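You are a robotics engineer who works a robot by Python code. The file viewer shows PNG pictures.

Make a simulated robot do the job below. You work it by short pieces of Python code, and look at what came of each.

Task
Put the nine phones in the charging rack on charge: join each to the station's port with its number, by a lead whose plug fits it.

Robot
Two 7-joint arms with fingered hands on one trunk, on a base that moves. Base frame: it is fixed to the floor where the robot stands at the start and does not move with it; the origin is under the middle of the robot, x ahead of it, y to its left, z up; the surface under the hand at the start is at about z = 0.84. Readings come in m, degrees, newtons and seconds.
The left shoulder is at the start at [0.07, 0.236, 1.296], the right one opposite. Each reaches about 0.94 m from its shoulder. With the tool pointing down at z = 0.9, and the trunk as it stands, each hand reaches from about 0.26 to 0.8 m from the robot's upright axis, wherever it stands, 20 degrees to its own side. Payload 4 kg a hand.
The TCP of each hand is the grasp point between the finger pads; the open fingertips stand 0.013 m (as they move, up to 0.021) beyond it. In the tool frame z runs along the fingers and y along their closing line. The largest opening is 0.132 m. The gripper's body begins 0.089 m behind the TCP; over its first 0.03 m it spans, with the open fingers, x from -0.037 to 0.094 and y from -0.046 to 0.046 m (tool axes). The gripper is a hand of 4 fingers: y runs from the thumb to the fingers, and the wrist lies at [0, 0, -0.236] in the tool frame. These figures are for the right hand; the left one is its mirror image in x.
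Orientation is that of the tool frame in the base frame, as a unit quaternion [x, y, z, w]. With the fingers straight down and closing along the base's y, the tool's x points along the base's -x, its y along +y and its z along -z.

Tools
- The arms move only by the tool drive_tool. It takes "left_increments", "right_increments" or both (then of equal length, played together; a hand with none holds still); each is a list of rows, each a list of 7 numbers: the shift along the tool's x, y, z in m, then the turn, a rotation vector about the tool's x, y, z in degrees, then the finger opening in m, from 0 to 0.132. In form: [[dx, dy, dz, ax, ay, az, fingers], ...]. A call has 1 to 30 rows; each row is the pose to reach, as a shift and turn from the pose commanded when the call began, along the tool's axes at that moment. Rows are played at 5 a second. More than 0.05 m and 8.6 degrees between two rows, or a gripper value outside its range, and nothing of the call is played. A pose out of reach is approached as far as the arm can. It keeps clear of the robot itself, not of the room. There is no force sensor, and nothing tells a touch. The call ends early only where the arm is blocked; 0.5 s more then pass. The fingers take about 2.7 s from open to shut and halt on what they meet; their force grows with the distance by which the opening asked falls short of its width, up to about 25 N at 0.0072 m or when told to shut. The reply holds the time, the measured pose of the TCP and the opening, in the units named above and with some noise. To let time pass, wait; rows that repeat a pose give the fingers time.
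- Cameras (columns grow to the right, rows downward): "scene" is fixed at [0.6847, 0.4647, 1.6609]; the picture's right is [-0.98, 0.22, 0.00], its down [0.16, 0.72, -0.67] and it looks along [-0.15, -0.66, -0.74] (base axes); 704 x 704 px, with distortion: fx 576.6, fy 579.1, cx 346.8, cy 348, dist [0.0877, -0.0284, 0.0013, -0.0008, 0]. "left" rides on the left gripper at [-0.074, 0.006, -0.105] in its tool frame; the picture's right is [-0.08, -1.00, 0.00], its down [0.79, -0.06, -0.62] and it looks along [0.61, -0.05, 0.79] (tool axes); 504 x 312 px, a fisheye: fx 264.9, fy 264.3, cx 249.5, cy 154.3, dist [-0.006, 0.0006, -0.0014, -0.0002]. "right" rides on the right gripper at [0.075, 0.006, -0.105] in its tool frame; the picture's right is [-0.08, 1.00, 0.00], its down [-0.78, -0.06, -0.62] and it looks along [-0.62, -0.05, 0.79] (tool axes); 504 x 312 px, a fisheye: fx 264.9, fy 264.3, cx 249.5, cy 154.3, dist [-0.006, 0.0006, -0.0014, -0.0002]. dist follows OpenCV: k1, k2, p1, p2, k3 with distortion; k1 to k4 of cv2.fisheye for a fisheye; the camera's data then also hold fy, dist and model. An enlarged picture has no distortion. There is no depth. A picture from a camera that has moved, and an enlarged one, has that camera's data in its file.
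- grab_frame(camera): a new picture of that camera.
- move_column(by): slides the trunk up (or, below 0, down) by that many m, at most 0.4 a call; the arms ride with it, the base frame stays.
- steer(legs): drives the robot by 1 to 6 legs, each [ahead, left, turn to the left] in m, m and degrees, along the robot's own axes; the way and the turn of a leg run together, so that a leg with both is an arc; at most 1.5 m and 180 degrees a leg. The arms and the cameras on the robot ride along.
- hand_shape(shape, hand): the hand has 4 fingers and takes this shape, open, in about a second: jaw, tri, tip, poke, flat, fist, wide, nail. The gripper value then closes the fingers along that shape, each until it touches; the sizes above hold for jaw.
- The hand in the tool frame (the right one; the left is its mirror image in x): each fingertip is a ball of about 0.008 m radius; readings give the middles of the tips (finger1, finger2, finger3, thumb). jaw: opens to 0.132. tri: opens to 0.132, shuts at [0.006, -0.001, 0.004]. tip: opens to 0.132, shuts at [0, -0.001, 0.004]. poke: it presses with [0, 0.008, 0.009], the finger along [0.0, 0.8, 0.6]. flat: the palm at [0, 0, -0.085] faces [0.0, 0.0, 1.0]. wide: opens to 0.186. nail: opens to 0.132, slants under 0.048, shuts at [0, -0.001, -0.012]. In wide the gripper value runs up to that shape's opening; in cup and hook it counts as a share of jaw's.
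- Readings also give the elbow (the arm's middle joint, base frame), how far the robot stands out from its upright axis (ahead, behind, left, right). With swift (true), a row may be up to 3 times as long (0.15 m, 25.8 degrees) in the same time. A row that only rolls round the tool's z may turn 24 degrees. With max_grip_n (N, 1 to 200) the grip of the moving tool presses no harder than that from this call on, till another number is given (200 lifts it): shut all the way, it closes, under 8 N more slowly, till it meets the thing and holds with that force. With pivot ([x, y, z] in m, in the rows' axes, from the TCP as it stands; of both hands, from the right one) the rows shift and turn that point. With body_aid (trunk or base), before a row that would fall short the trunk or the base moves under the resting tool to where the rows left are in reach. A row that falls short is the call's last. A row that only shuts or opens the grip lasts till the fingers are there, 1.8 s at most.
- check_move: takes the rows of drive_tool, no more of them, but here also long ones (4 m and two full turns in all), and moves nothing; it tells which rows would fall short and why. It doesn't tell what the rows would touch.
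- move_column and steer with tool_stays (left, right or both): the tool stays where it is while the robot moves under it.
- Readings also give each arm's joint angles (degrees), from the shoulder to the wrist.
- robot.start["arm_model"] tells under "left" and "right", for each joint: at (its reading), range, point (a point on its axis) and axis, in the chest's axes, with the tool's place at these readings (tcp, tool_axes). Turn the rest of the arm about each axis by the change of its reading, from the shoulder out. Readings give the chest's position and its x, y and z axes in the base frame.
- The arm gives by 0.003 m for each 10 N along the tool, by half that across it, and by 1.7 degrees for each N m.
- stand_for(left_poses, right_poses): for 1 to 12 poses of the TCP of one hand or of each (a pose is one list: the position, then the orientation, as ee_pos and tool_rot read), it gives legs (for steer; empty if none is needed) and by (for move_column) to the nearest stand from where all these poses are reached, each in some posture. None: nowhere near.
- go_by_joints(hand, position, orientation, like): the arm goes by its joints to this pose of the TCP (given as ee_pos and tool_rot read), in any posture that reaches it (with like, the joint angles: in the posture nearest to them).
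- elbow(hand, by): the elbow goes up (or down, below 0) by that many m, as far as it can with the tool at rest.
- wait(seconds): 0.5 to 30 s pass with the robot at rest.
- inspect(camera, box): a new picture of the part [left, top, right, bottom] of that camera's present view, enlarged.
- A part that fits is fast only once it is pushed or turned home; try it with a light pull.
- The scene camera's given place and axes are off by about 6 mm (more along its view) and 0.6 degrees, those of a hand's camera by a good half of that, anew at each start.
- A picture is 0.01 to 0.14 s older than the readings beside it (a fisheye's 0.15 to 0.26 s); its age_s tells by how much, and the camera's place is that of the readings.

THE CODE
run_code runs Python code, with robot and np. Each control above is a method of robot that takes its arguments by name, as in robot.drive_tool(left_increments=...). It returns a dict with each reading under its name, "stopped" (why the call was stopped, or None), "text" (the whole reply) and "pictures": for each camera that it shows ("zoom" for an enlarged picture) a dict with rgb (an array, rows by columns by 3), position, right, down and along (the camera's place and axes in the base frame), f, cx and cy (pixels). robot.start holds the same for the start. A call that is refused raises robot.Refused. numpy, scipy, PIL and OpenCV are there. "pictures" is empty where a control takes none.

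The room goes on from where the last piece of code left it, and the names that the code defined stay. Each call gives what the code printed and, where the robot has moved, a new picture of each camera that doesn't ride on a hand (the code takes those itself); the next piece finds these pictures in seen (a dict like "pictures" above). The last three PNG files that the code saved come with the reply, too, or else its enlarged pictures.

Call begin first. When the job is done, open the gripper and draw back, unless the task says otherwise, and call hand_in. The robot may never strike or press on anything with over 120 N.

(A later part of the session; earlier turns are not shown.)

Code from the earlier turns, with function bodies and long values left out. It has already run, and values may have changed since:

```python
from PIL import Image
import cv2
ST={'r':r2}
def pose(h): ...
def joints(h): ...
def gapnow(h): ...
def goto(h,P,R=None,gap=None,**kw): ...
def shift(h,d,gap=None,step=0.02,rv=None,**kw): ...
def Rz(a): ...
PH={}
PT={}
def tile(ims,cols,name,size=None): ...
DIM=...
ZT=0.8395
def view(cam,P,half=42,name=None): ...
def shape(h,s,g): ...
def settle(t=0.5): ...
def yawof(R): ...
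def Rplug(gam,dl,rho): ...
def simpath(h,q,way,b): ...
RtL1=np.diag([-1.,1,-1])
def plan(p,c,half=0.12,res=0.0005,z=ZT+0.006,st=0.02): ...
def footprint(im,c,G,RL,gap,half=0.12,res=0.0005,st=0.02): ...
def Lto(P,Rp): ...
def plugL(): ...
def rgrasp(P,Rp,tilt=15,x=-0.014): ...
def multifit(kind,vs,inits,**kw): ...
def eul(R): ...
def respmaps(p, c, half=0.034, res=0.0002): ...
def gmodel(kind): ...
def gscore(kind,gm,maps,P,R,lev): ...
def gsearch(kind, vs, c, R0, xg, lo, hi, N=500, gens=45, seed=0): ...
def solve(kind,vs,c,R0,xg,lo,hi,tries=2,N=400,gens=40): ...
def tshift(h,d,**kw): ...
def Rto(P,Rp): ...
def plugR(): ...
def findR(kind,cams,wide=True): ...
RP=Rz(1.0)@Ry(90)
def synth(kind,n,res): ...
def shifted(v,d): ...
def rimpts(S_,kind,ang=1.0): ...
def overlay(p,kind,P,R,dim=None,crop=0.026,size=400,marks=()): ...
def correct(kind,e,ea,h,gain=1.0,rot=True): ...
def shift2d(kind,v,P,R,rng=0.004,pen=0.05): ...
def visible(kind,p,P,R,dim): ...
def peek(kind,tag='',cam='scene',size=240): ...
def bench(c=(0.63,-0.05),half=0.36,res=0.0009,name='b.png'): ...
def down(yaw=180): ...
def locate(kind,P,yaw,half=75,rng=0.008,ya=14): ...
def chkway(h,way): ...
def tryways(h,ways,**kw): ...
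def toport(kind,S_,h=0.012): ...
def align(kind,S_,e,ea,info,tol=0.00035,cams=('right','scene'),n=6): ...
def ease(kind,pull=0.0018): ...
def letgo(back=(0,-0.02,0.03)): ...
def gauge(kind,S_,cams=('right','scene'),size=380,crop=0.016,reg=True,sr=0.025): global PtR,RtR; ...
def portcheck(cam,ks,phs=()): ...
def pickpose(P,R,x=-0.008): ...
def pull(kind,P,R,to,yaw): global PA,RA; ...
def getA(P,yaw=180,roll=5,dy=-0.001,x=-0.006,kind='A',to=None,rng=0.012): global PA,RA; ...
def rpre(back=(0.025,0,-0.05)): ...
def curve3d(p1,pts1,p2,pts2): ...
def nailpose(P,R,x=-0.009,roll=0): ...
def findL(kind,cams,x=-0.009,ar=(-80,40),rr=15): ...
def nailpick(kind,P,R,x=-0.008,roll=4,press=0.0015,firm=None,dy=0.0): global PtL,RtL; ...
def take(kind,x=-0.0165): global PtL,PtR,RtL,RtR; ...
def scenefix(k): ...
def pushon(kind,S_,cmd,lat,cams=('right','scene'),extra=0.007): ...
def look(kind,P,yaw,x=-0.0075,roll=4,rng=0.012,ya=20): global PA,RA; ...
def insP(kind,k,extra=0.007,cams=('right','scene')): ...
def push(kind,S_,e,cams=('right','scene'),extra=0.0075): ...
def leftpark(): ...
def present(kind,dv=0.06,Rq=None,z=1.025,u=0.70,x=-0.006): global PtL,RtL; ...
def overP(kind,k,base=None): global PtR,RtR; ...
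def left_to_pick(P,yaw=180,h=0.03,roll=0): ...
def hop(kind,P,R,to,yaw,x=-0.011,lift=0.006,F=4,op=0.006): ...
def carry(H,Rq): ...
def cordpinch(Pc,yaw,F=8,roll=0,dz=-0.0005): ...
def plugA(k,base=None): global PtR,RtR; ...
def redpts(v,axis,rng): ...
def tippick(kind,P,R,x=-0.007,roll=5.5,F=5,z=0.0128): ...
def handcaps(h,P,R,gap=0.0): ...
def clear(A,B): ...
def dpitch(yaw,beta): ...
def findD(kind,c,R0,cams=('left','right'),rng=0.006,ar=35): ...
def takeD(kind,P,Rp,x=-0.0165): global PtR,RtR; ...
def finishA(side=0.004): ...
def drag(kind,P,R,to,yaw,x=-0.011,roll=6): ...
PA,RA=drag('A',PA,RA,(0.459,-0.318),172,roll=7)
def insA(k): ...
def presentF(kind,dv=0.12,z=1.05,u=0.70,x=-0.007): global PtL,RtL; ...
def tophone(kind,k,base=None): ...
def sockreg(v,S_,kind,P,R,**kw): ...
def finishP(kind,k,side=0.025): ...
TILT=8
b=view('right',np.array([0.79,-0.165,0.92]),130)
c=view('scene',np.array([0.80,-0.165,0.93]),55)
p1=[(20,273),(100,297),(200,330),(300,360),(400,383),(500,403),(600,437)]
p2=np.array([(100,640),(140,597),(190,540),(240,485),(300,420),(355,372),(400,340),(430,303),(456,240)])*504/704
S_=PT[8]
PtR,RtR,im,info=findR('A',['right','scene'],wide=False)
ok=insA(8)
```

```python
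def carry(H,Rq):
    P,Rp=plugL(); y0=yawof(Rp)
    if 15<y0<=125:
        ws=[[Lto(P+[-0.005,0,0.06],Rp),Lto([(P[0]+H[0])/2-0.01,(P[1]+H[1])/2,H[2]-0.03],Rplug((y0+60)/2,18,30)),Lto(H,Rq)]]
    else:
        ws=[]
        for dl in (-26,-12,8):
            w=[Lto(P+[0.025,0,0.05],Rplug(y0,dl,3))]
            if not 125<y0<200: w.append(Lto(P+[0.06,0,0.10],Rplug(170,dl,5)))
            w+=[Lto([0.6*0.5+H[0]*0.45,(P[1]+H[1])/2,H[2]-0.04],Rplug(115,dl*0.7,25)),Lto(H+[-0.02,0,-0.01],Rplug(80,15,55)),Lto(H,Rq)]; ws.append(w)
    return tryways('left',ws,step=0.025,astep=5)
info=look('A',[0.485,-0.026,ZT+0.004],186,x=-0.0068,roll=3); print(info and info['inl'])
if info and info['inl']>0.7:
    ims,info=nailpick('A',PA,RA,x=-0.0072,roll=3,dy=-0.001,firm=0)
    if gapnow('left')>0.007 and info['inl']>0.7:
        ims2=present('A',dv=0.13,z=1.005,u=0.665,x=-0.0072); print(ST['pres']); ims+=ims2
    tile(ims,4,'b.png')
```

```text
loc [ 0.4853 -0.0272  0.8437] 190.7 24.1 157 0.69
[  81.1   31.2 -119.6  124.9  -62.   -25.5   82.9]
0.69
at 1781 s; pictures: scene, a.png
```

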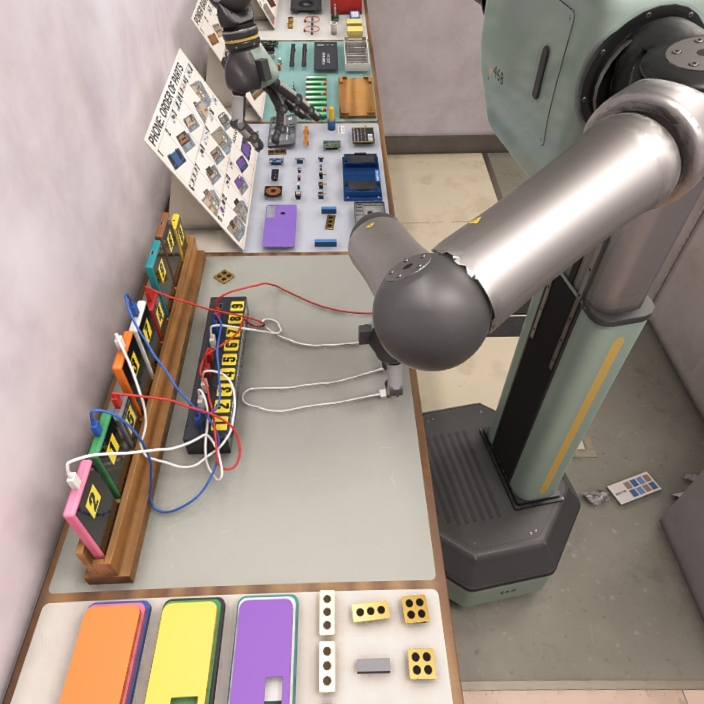

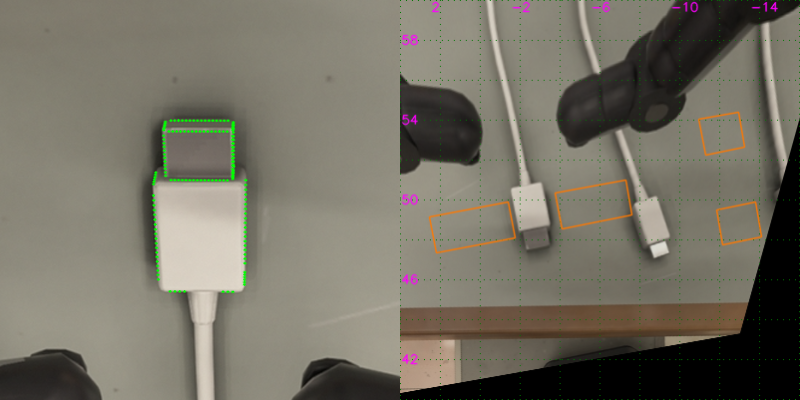

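```python
ims,info=nailpick('A',PA,RA,x=-0.0072,roll=4,dy=-0.001,firm=0)
if gapnow('left')>0.007 and info['inl']>0.65:
    ims2=present('A',dv=0.13,z=1.005,u=0.665,x=-0.0072); print(ST['pres']); ims+=ims2
tile(ims,4,'b.png')
```

```text
pick gap 0.0086 0.0085 0.0085 dz [-0.0001  0.0006  0.001 ] seen [0.5 0.8 0. ]
in left [-7.7 -2.3 -3.8] [-1.7 -2.1 -0.3] score 13.0 102 0.77 gap 0.0085
in left [-10.9  -1.5  -5. ] [  2.6 -52.2  -1.9] score 25.0 210 0.83 gap 0.0072
in left [-8.9 -3.3 -6.7] [  5.4 -53.7  -2.9] score 42.1 290 0.84 gap 0.0072
[  59.7   47.3 -117.5   92.8   32.5   39.6  -74.4] [  88.2   54.2 -121.6  122.3   -4.2   -2.8 -159.8]
True
at 1805 s; pictures: scene, b.png
```

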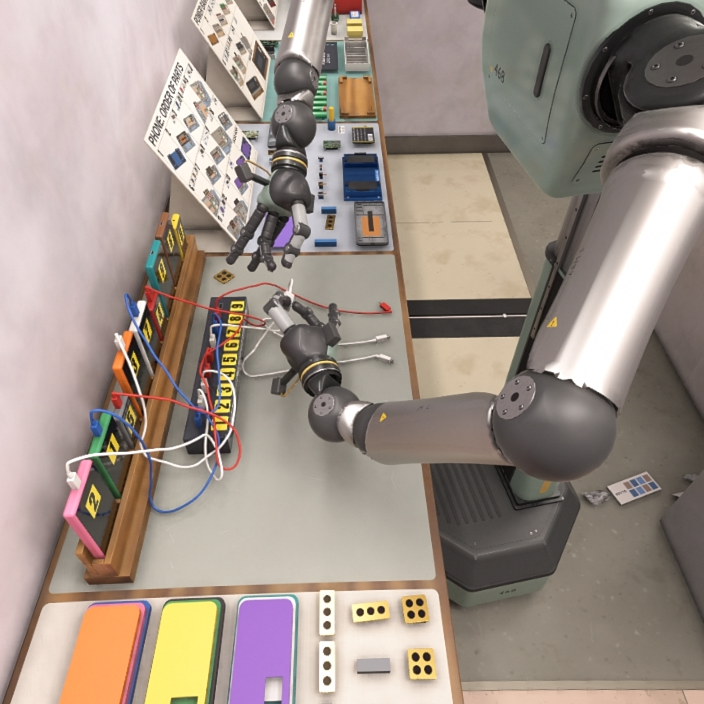

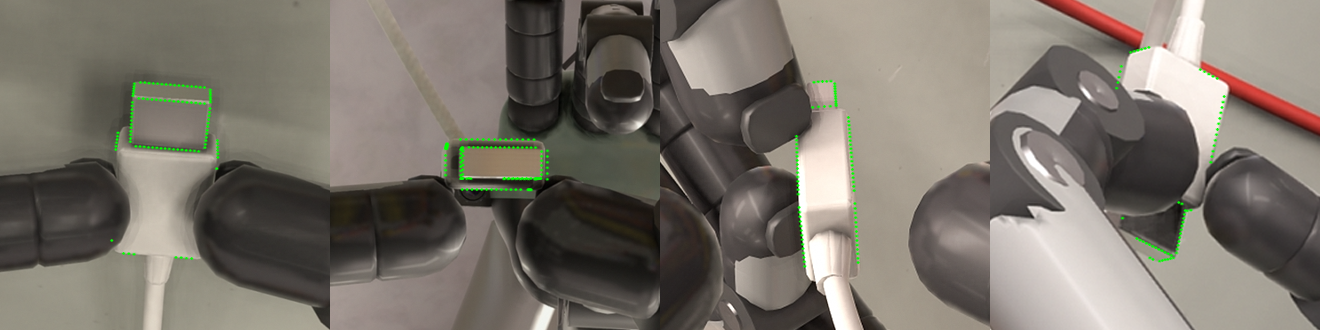

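```python
P,Rp=plugL(); G,RRt=rgrasp(P,Rp,TILT,-0.0165); print(chkway('right',[(G+RRt@[0.012,0,-0.018],RRt),(G,RRt)])[0])
ST['floor']=None; ims=take('A'); print(ST['took'])
if ST['took']:
    shift('left',[-0.04,0.10,0.04],step=0.035); S_=PT[9]
    print(tryways('right',[[Rto([0.68,-0.16,1.0],Rplug(26,62,35)),Rto([0.73,-0.215,0.995],RP),Rto(S_+[-0.005,-0.015,0.09],RP),Rto(S_+[0,-0.008,0.04],RP)]],step=0.02,astep=6))
    PtR,RtR,im,info=findR('A',['right','scene'],wide=False); ims=ims[:2]+im
tile(ims,4,'a.png'); c=view('scene',np.array([0.76,-0.2,0.92]),70); Image.fromarray(c['rgb']).save('b.png')
```

```text
True
take err [-1.7  0.8 -0.7]
right gap 0.0032 0.0031
in right [ 1.1 -1.9 19.7] [-2.6 -6.7  4.2] score 31.7 336 0.86 [[0.4, 0.3, 0.1], [0.6, -0.1, -0.2], [-0.3, -0.2, 0.3]]
True
True
in right [-0.  -2.9 20.1] [-1.4 -7.4  5.8] score 23.5 153 0.88 [[-0.3, 0.0, 0.0], [0.3, 0.0, -0.0]]
at 1824 s; pictures: scene, a.png, b.png
```

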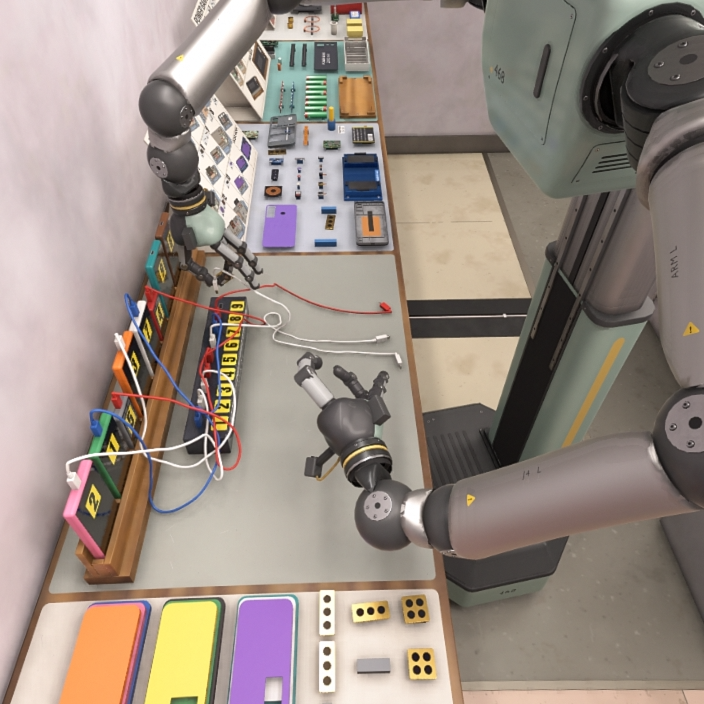

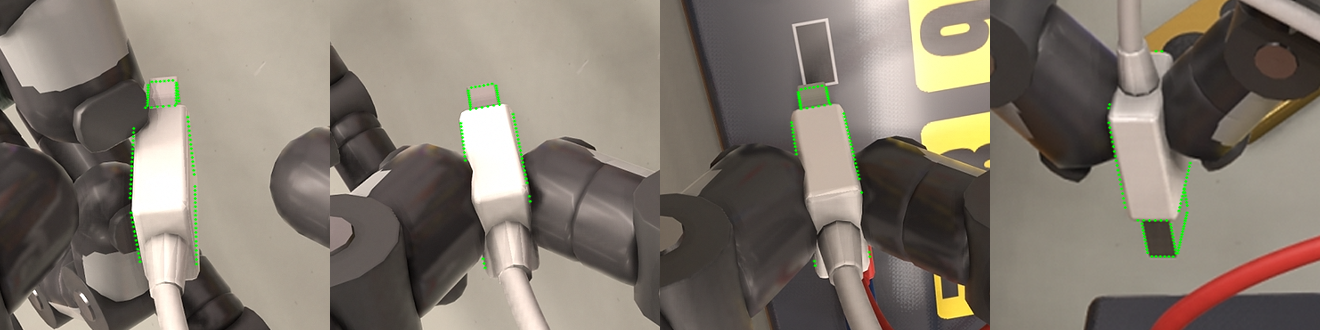

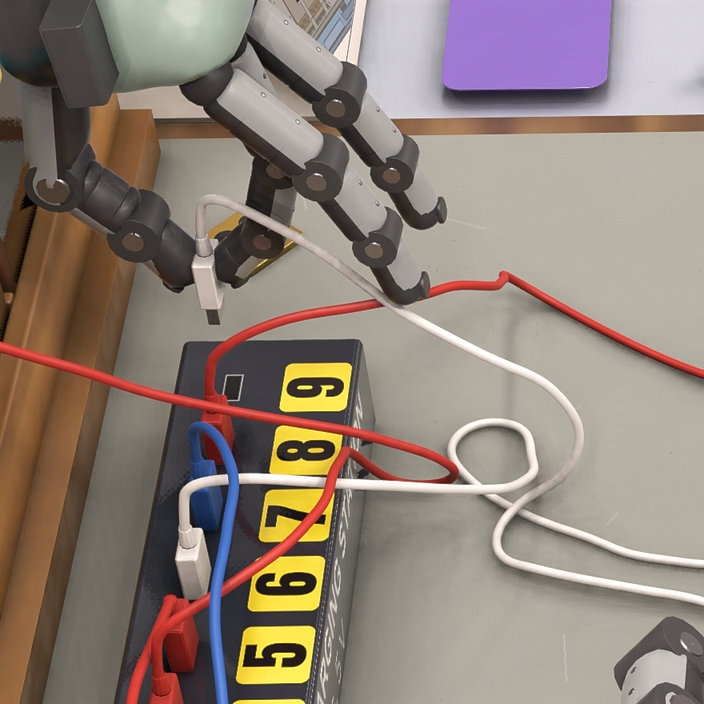

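```python
ST['log']=[]; goto('right',*Rto(PT[9]+[0,0,0.0088+0.008],RP),step=0.008); ok=insA(9); print(ok)
tile([cv2.resize(i,(330,330)) for i in ST['log']],4,'a.png')
```

```text
tip [-0.32  0.46  8.13] ang [ 0.1 -0.2  0.4] inl 0.83 miss 0.25 r:0.85/0.61/[-1.   0.5]
tip [0.14 0.56 5.1 ] ang [-0.8 -0.4  0.8] inl 0.77 miss 0.09 r:0.80/0.51/[-0.2  0.1]
tip [-0.35 -0.96  2.6 ] ang [-0.6  0.1  1.3] inl 0.76 miss 0.19 r:0.85/0.38/[-0.2 -1.7]
tip [ 0.48 -0.15  1.85] ang [ 0.6  0.2 -0. ] inl 0.81 miss 0.17 r:0.86/0.40/[ 0.2 -1. ]
tip [ 0.58 -0.1   1.87] ang [ 1.1  0.2 -0. ] inl 0.82 miss 0.26 r:0.91/0.38/[ 0.2 -1.1]
tip [-0.77 -0.37  2.86] ang [-0.8 -0.6 -0.2] inl 0.74 miss 0.01 r:0.85/0.42/[-1.2 -0.3]
tip [-0.13  0.16  2.17] ang [ 0.3  0.1 -0.4] inl 0.82 miss 0.16 r:0.84/0.44/[-0. -0.]
False
at 1831 s; pictures: scene, a.png
```

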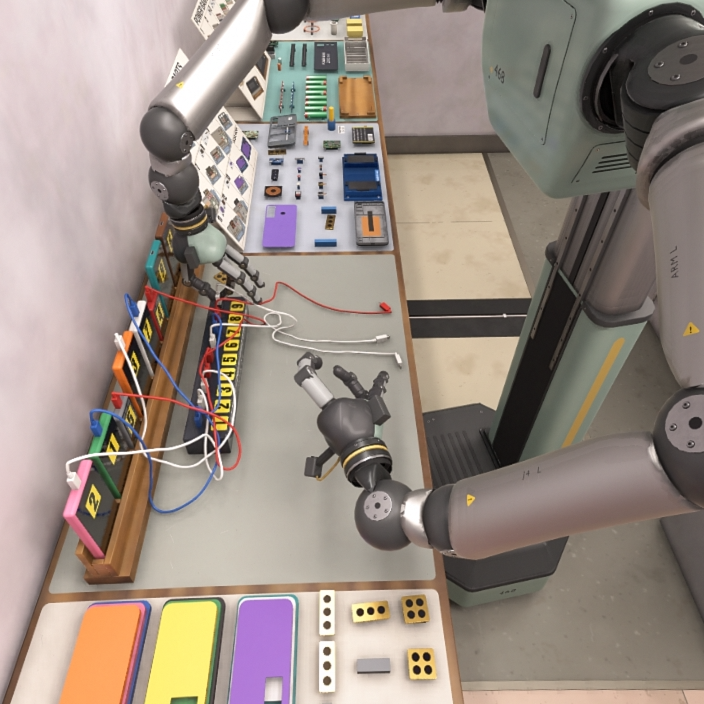

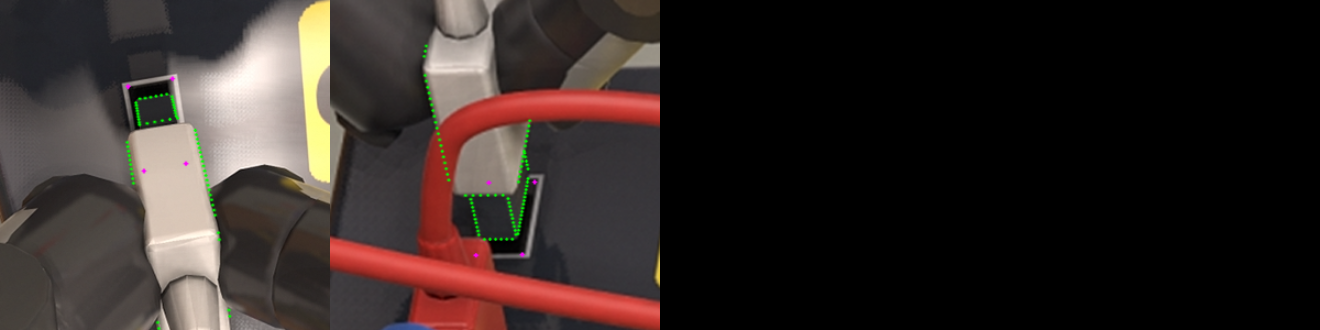

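```python
ST['log']=[]; ok=insA(9); print(ok)
tile([cv2.resize(i,(330,330)) for i in ST['log']],4,'a.png')
```

```text
tip [-0.19  0.68  2.63] ang [ 1.   0.2 -0.3] inl 0.78 miss 0.18 r:0.84/0.43/[-0.  -0.1]
tip [-0.2   0.75  2.65] ang [ 1.3  0.2 -0.3] inl 0.82 miss 0.18 r:0.86/0.45/[-0.  -0.1]
tip [-0.05  0.12  2.7 ] ang [ 0.2  0.3 -0.2] inl 0.8 miss 0.17 r:0.88/0.39/[-0.2  0.3]
tip [-0.12  0.53 -1.17] ang [-0.2 -0.2  0.5] inl 0.74 miss 0.0 r:0.91/0.31/[-1.2  0.5]
tip [-0.1   1.47 -3.33] ang [0.2 0.4 0.9] inl 0.75 miss 0.07 r:0.81/0.32/[-0.1 -1. ]
tip [-0.97  0.07 -3.82] ang [ 0.   1.2 -0. ] inl 0.68 miss 0.37 right:NONE(0.00/0.00)
tip [-1.55 -1.4  -5.46] ang [-0.7  2.5 -1.1] inl 0.7 miss 0.59 right:NONE(0.00/0.00)
tip [-0.31 -1.41 -9.63] ang [-1.   3.1 -0.7] inl 0.62 miss 0.08 right:NONE(0.00/0.00)
tip [ 0.23 -0.55 -9.85] ang [-1.1  2.4  1.6] inl 0.57 miss 0.37 right:NONE(0.00/0.00)
cmd -16.3 lat [ 2.6 -1.7  0. ]
True
at 1841 s; pictures: scene, a.png
```

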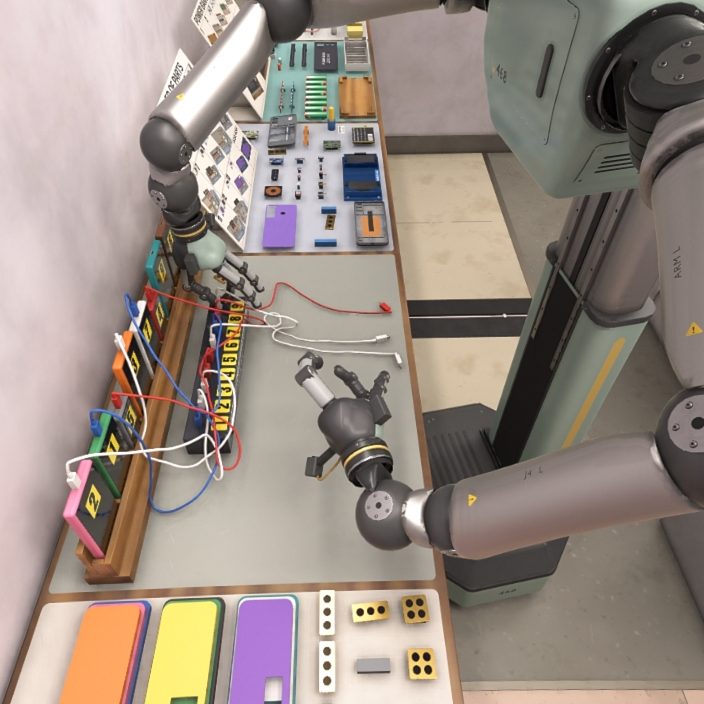

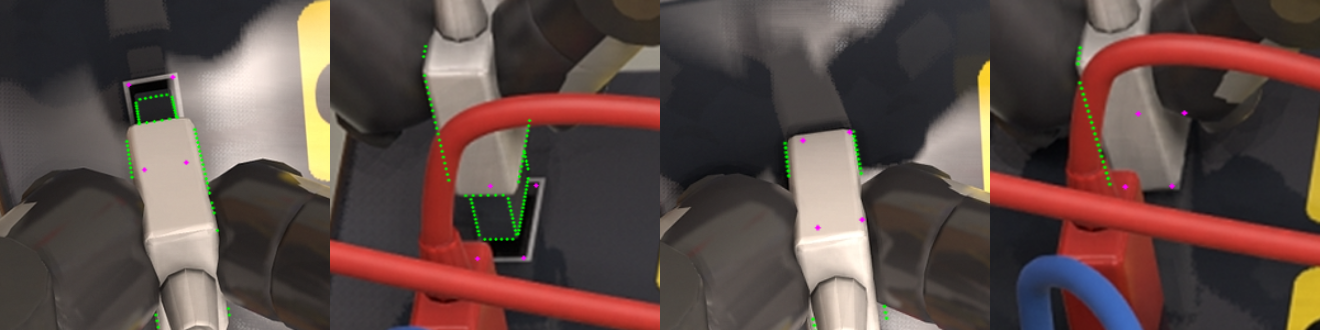

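```python
ims=finishA(side=0.01); leftpark(); v=bench(c=(0.66,-0.14),half=0.28,res=0.0006,name='b.png')
c=view('scene',np.array([0.48,-0.17,ZT]),55); Image.fromarray(c['rgb']).save('a.png')
```

```text
pushed side 0.10 up -0.03 mm (as height -0.04) 0.46 [ 0.8107 -0.2092  0.9046] 0.0048
eased side 0.55 up -1.36 mm (as height -1.85) 0.59 [ 0.809  -0.2076  0.9049] 0.0042
pulled side 0.45 up -1.16 mm (as height -1.58) 0.5 [ 0.8087 -0.2075  0.9052] 0.004
at 1851 s; pictures: scene, b.png, a.png
```

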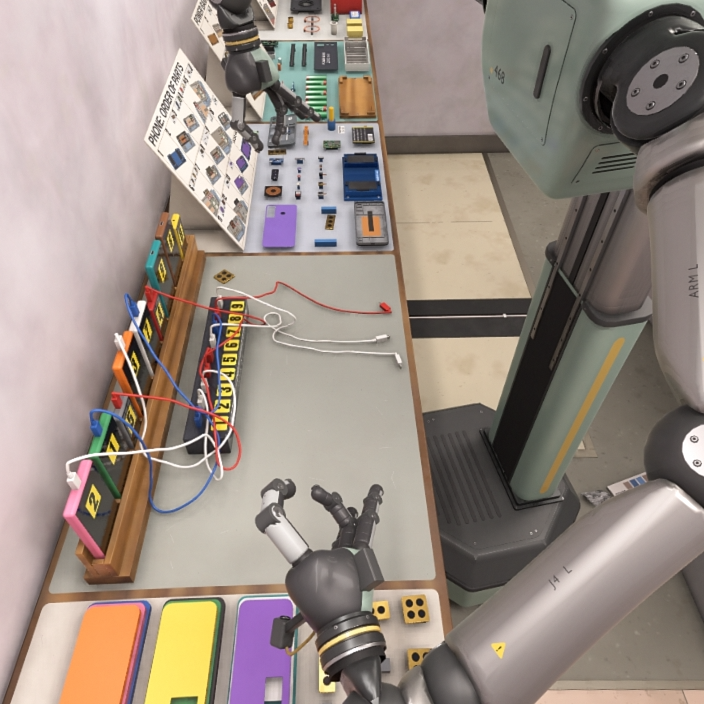

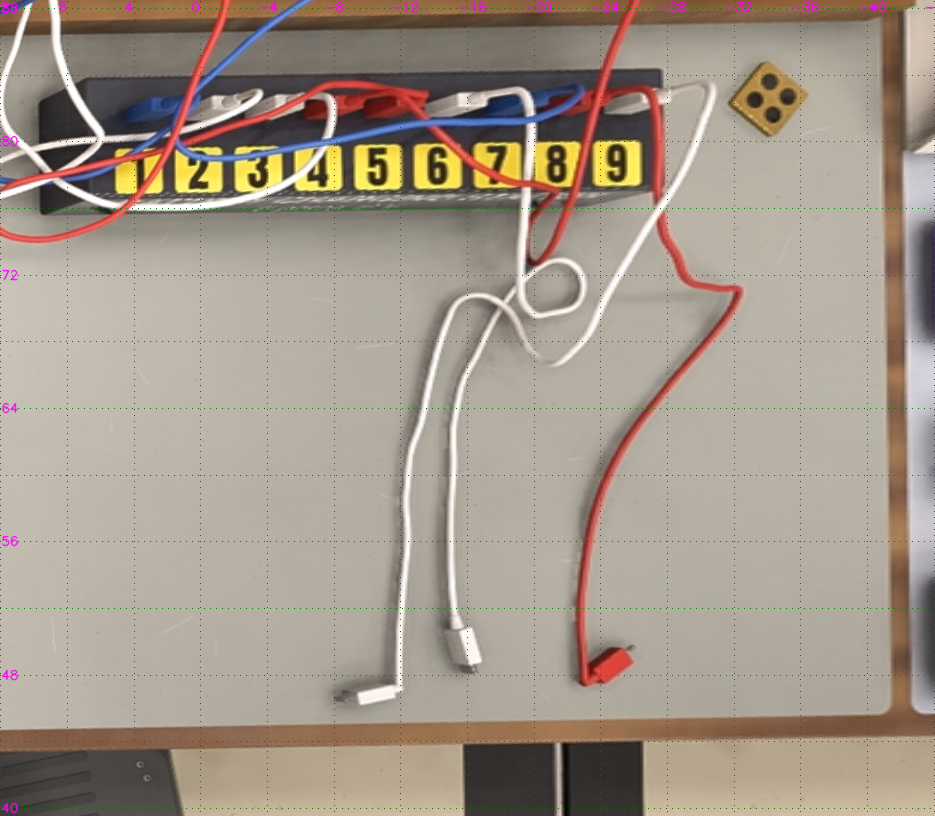

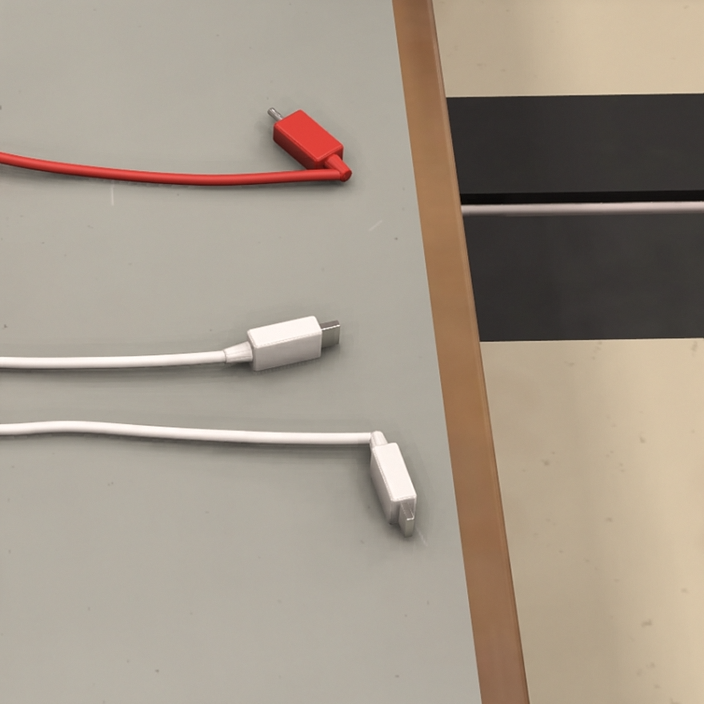

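```python
shape('left','tip',0.0)
print(left_to_pick(np.array([0.468,-0.10,ZT+0.004]),186,h=0.06,roll=0),joints('left')); settle()
b=view('left',np.array([0.475,-0.125,ZT]),120)
im=plan(b,(0.48,-0.12),0.06,0.0002,z=ZT+0.012,st=0.02); tile([im,cv2.resize(b['rgb'],im.shape[:2])],2,'b.png')
```

```text
True [  82.1   11.7 -119.3  123.4  -68.2  -23.3  103.4]
at 1865 s; pictures: scene, b.png
```

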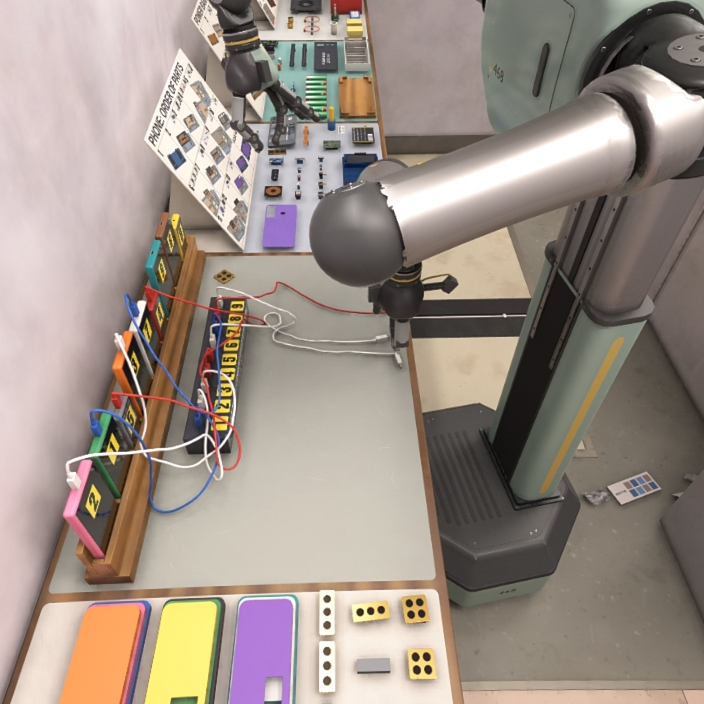

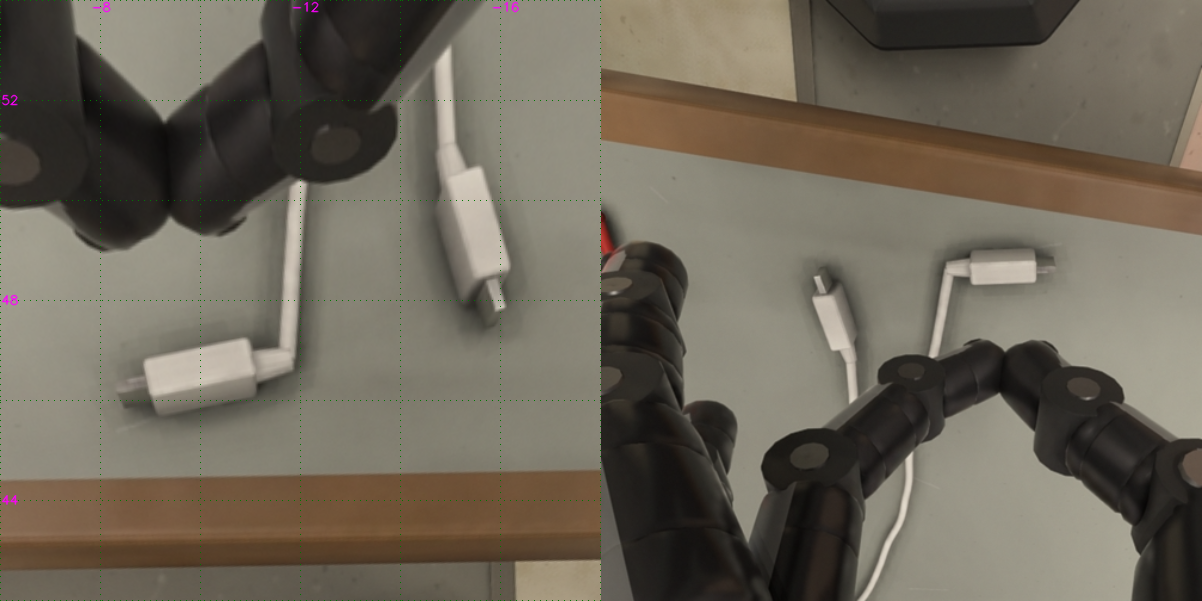

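```python
def topple(c,yawp,pushyaw,handyaw,h=0.0195,d0=0.016,d1=0.021,off=0.002):
    n_=Rz(pushyaw)[:,0]; ax=Rz(yawp)[:,0]; RLc=down(handyaw)
    G=np.array([c[0],c[1],ZT+h])+ax*off-n_*d0+RLc@[0,0.0013,0]
    goto('left',G+[0,0,0.02],RLc); settle(); shift('left',G-pose('left')[0],step=0.008); shift('left',n_*d1,step=0.005); shift('left',[0,0,0.035],step=0.015)
topple((0.4665,-0.0998),100,10,190)
b=view('scene',np.array([0.475,-0.12,ZT+0.005]),40); Image.fromarray(b['rgb']).save('b.png')
shape('left','nail',0.02); goto('left',np.array([0.478,-0.095,0.90]),down(100)); 
info=look('C',[0.475,-0.087,ZT+0.004],100,x=-0.007,roll=2,rng=0.012,ya=30); print(info and info['inl'])
```

```text
loc [ 0.479  -0.0884  0.8435] 81.1 9.9 123 0.69
[  87.8    9.8 -126.3  123.4  -58.7  -19.8   16.5]
0.69
at 1879 s; pictures: scene, b.png, a.png
```

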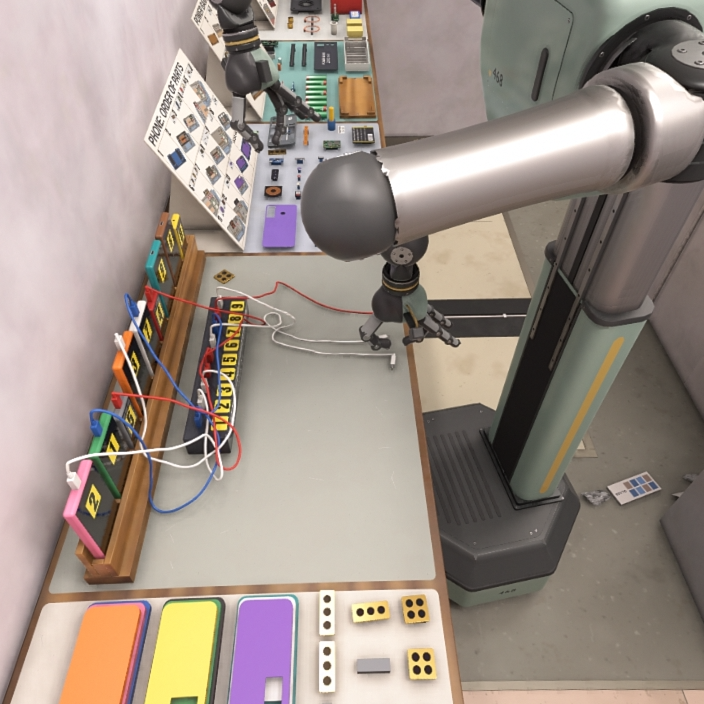

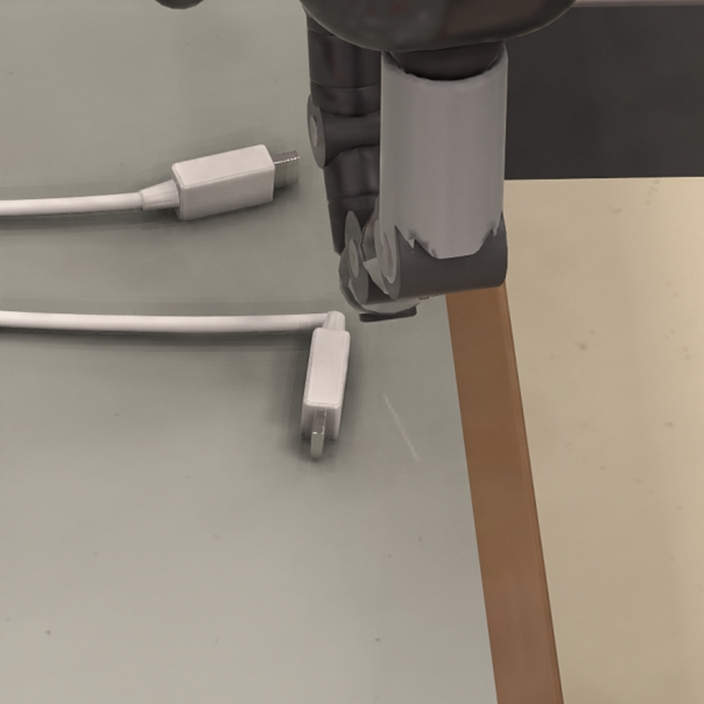

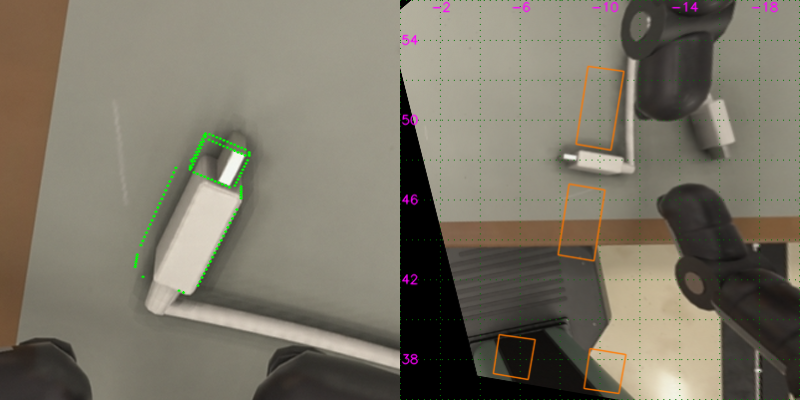

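```python
def topple(c,yawp,pushyaw,handyaw,off=0.003,H=0.012):
    n_=Rz(pushyaw)[:,0]; ax=Rz(yawp)[:,0]; RLc=down(handyaw)
    G=np.array([c[0],c[1],ZT+H+0.0055])+ax*off-n_*0.0165+RLc@[0,0.0013,0]
    goto('left',G+[0,0,0.02],RLc); settle(); shift('left',G-pose('left')[0],step=0.008)
    shift('left',n_*0.02+[0,0,0.0085],step=0.004); shift('left',[0,0,0.035],step=0.015)
shape('left','tip',0.0); goto('left',np.array([0.478,-0.0995,0.90]),down(171)); settle()
b=view('left',np.array([0.475,-0.11,ZT]),100); im=plan(b,(0.48,-0.10),0.04,0.0002,z=ZT+0.012,st=0.02); Image.fromarray(im).save('a.png')
topple((0.4778,-0.0995),81,171,171)
b=view('scene',np.array([0.475,-0.12,ZT+0.005]),40); Image.fromarray(b['rgb']).save('b.png')
```

```text
at 1894 s; pictures: scene, a.png, b.png
```

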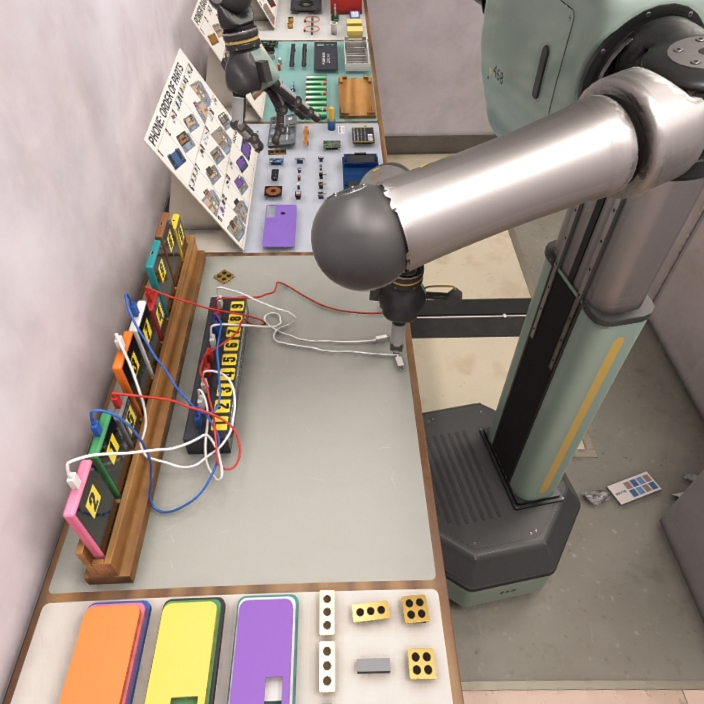

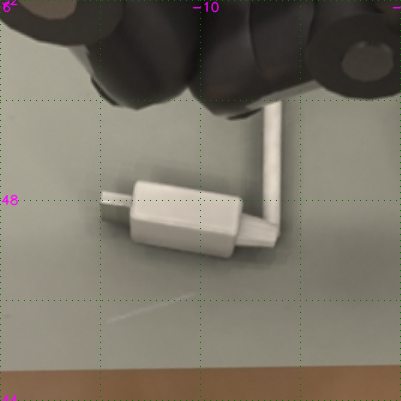

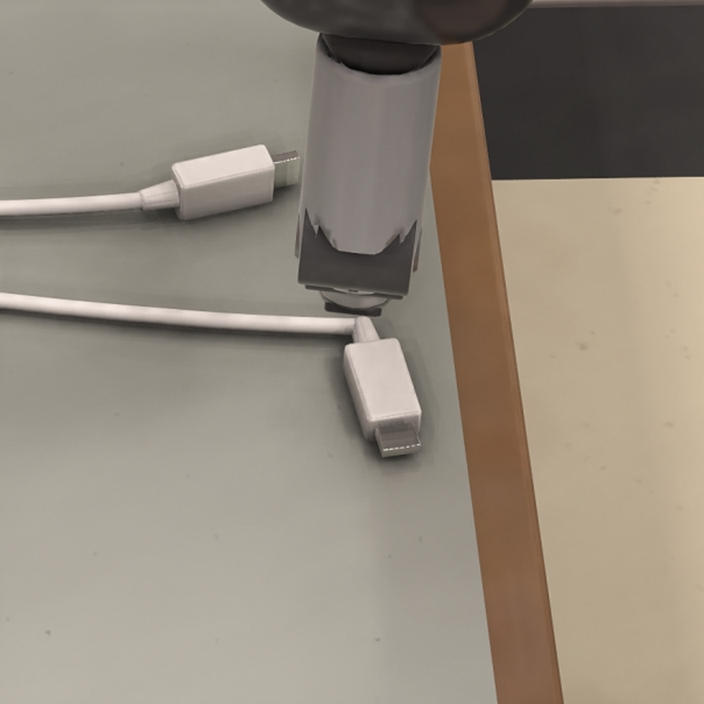

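```python
RTN=RtL1
shape('left','nail',0.02); goto('left',np.array([0.466,-0.092,0.90]),down(105))
info=look('C',[0.462,-0.086,ZT+0.004],105,x=-0.007,roll=2,rng=0.012,ya=25); print(info and info['inl'])
if info and info['inl']>0.7:
    ims,info=nailpick('C',PA,RA,x=-0.007,roll=2,dy=-0.001,firm=0)
    if gapnow('left')>0.003 and info['inl']>0.6:
        shift('left',[0.03,0,0.05],step=0.02)
        ims2=present('C',dv=0.11,z=1.05,u=0.68,x=-0.007); print(ST['pres']); ims+=ims2
    tile(ims,4,'b.png')
```

```text
loc [ 0.4649 -0.0863  0.8433] 99.8 18.7 120 0.83
[  85.8   10.  -126.2  124.3  -60.1  -22.1   22.3]
0.83
pick gap 0.0059 0.0049 0.0049 dz [ 0.0016 -0.0025  0.0001] seen [ 0.8 -1.7  0. ]
in left [-6.8 -1.5 -1.8] [ 0.7  0.2 -0.7] score 12.0 87 0.78 gap 0.0048
in left [-8.3 -2.2  0.2] [ 2.8 -0.9 -0.2] score 24.3 193 0.83 gap 0.0041
[  69.3   54.3 -117.   119.2   18.9   -3.   -79.6] [ 107.2   39.  -116.5  137.   -39.   -33.9 -115.4]
True
at 1919 s; pictures: scene, a.png, b.png
```

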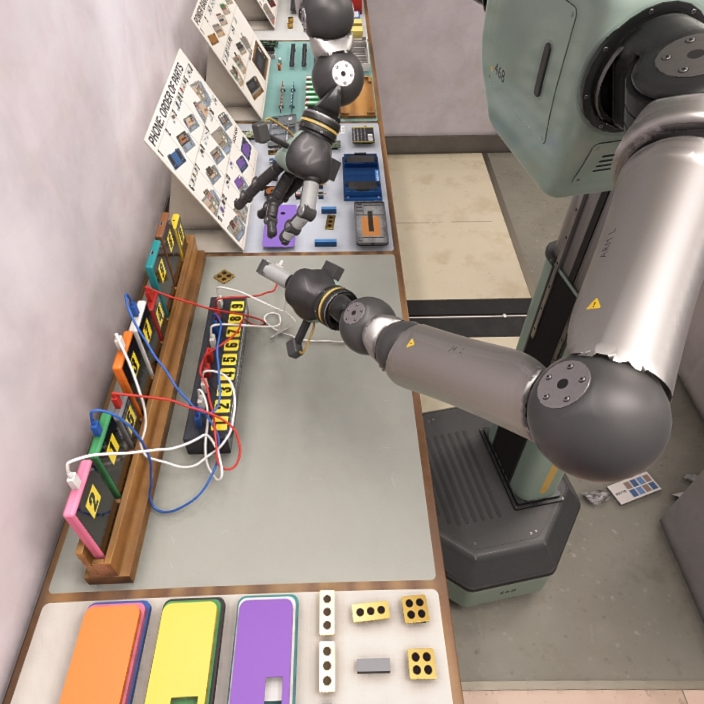

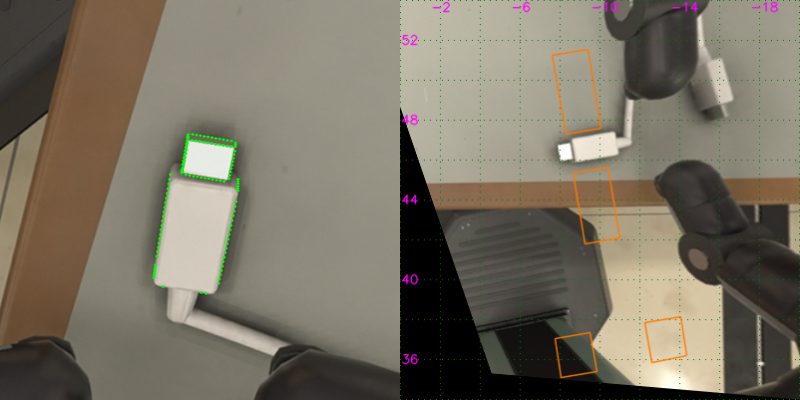

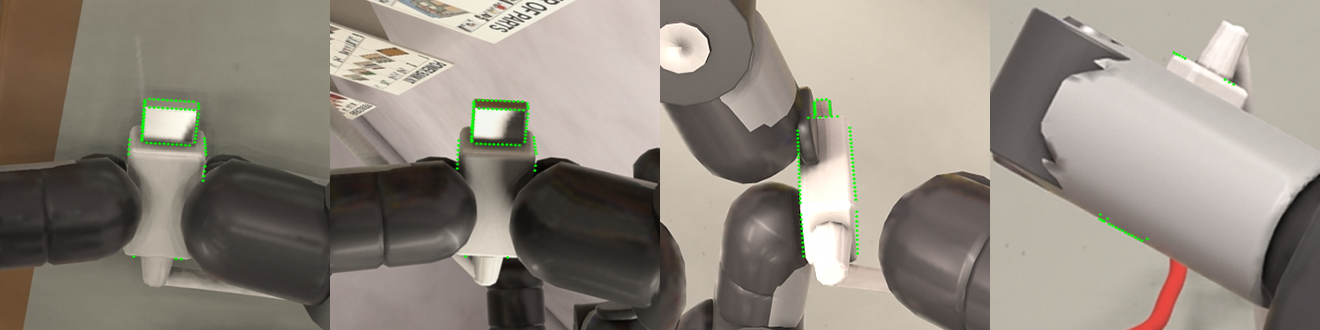

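```python
ok=overP('C',9,base=(0.222,-0.19,13)); print(ok)
tile([cv2.resize(i,(330,330)) for i in ST['log']],4,'a.png')
```

```text
take err [-0.5  0.3 -0.7]
right gap 0.0032 0.0022
in right [ 3.7  0.6 21.8] [ 4.4 -0.5  0.7] score 32.4 232 0.81 [[0.1, 0.0, 0.1], [0.2, -0.0, 0.4], [-0.3, 0.2, -0.4]]
in right [ 2.5 -1.  20. ] [ 3.5 -2.6  0.5] score 17.6 100 0.86 [[0.0, -0.0, 0.1], [0.0, 0.0, -0.1]]
[ 103.2   19.7 -116.6   65.   -68.8   25.   -35. ]
True
at 1938 s; pictures: scene, a.png
```

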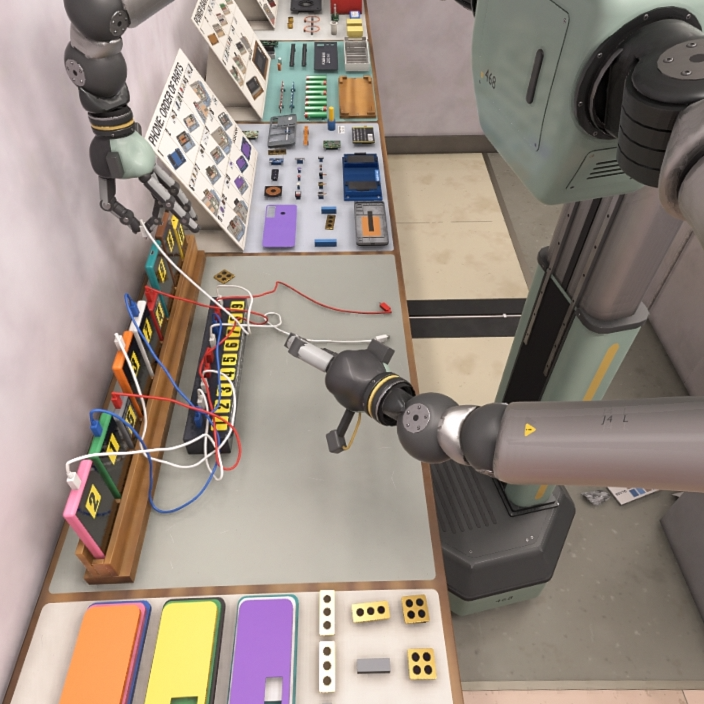

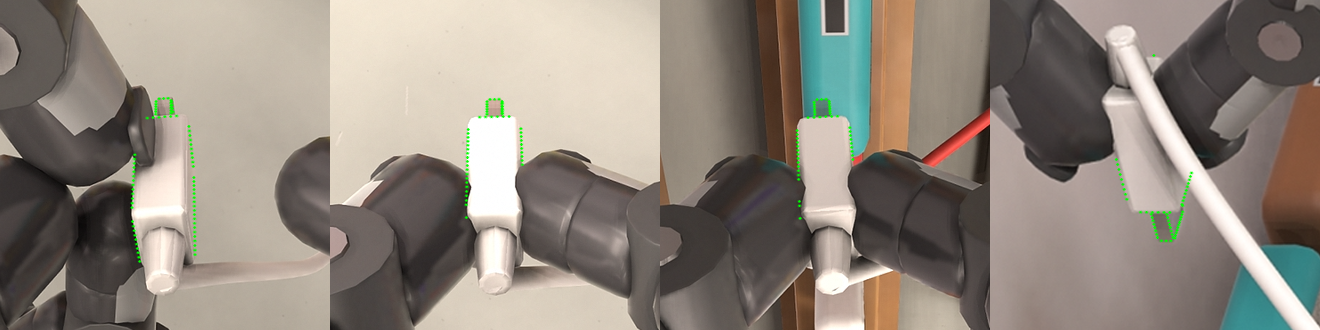

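```python
S_=PH[9]; goto('right',*Rto(S_+[0,0,DIM['C'][3]+0.008],RP),step=0.012); ST['floor']=S_[2]
e,ea,info=gauge('C',S_,size=260); ims=list(ST['ims'])
e,ea,info,ok=align('C',S_,e,ea,info,n=8); ims+=[cv2.resize(i,(260,260)) for i in ST['ims']]; print(ok)
if ok:
    ok,im2=push('C',S_,e,extra=0.007); ims+=im2; print(ok)
tile(ims,6,'a.png')
```

```text
tip [0.3  1.15 7.99] ang [0.4 0.1 0.2] inl 0.88 miss 0.25 r:0.96/0.84/[ 0.8 -0.7]
tip [-0.3   0.16  4.81] ang [ 0.7 -0.2  0.2] inl 0.9 miss 0.14 r:0.94/0.62/[-0.6 -0. ]
tip [ 0.22 -0.06  2.65] ang [0.9 0.3 0.6] inl 0.89 miss 0.15 r:0.86/0.45/[ 1.4 -0.5]
True
tip [ 0.1   0.55 -0.88] ang [ 1.6 -0.6  0.5] inl 0.91 miss 0.05 r:0.93/0.33/[0.2 0. ]
tip [ 0.3   0.11 -2.19] ang [ 1.7 -1.9  0.1] inl 0.89 miss 0.25 r:0.86/0.24/[-1.2 -0.7]
tip [ 1.53  0.08 -3.55] ang [ 1.8 -2.6  0.4] inl 0.82 miss 0.15 right:NONE(0.00/0.00)
tip [ 2.7  -0.09 -6.35] ang [ 1.5 -2.7  2.3] inl 0.64 miss 0.16 right:NONE(0.00/0.00)
tip [ 2.73 -0.36 -7.41] ang [ 1.4 -2.4  3.5] inl 0.8 miss 0.06 right:NONE(0.00/0.00)
cmd -13.5 lat [ 0.9 -1.8  0. ]
True
at 1947 s; pictures: scene, a.png
```

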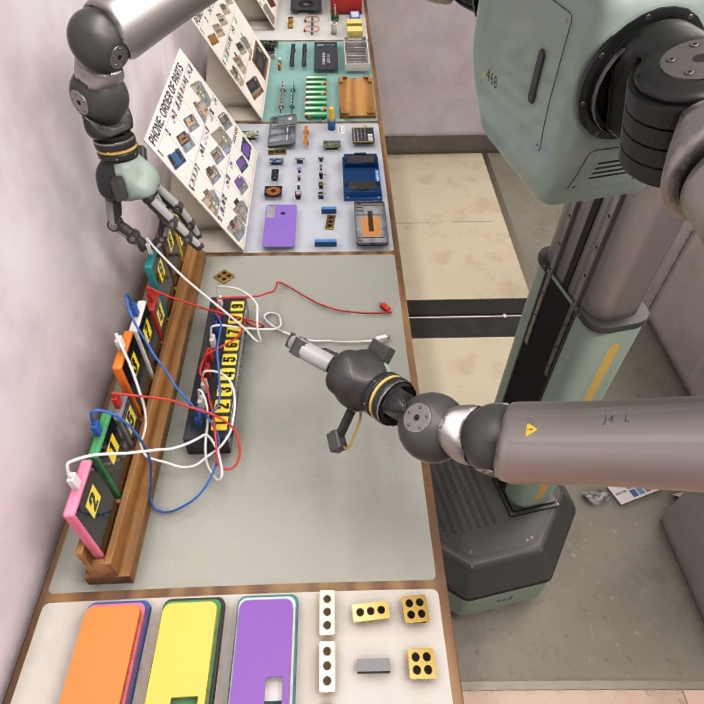

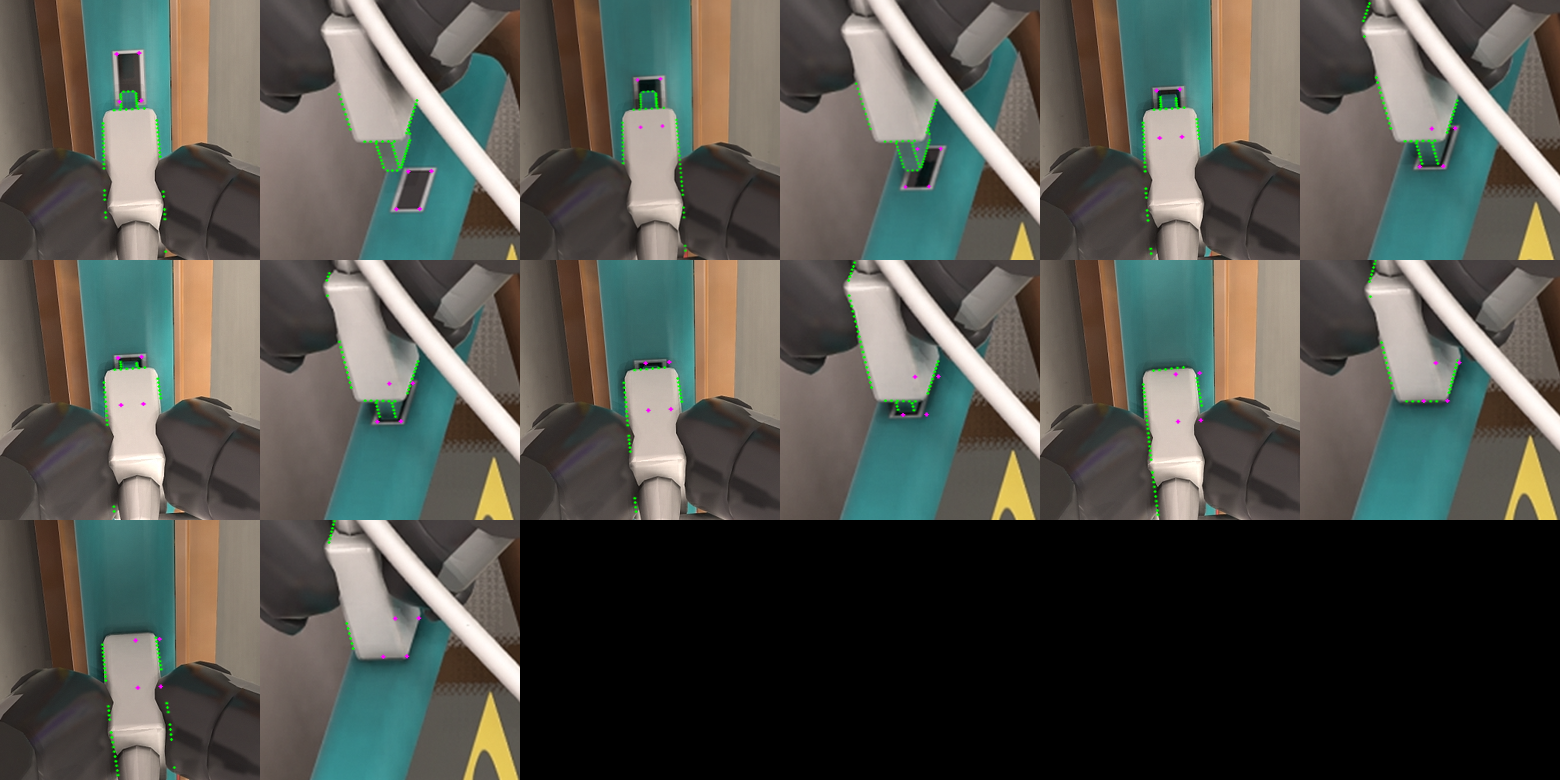

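```python
ims=finishP('C',9,side=0.016); tile(ims,2,'a.png',size=(500,500)); leftpark(); v=bench(c=(0.68,-0.16),half=0.28,res=0.0006,name='b.png')
```

```text
at 1959 s; pictures: scene, a.png, b.png
```

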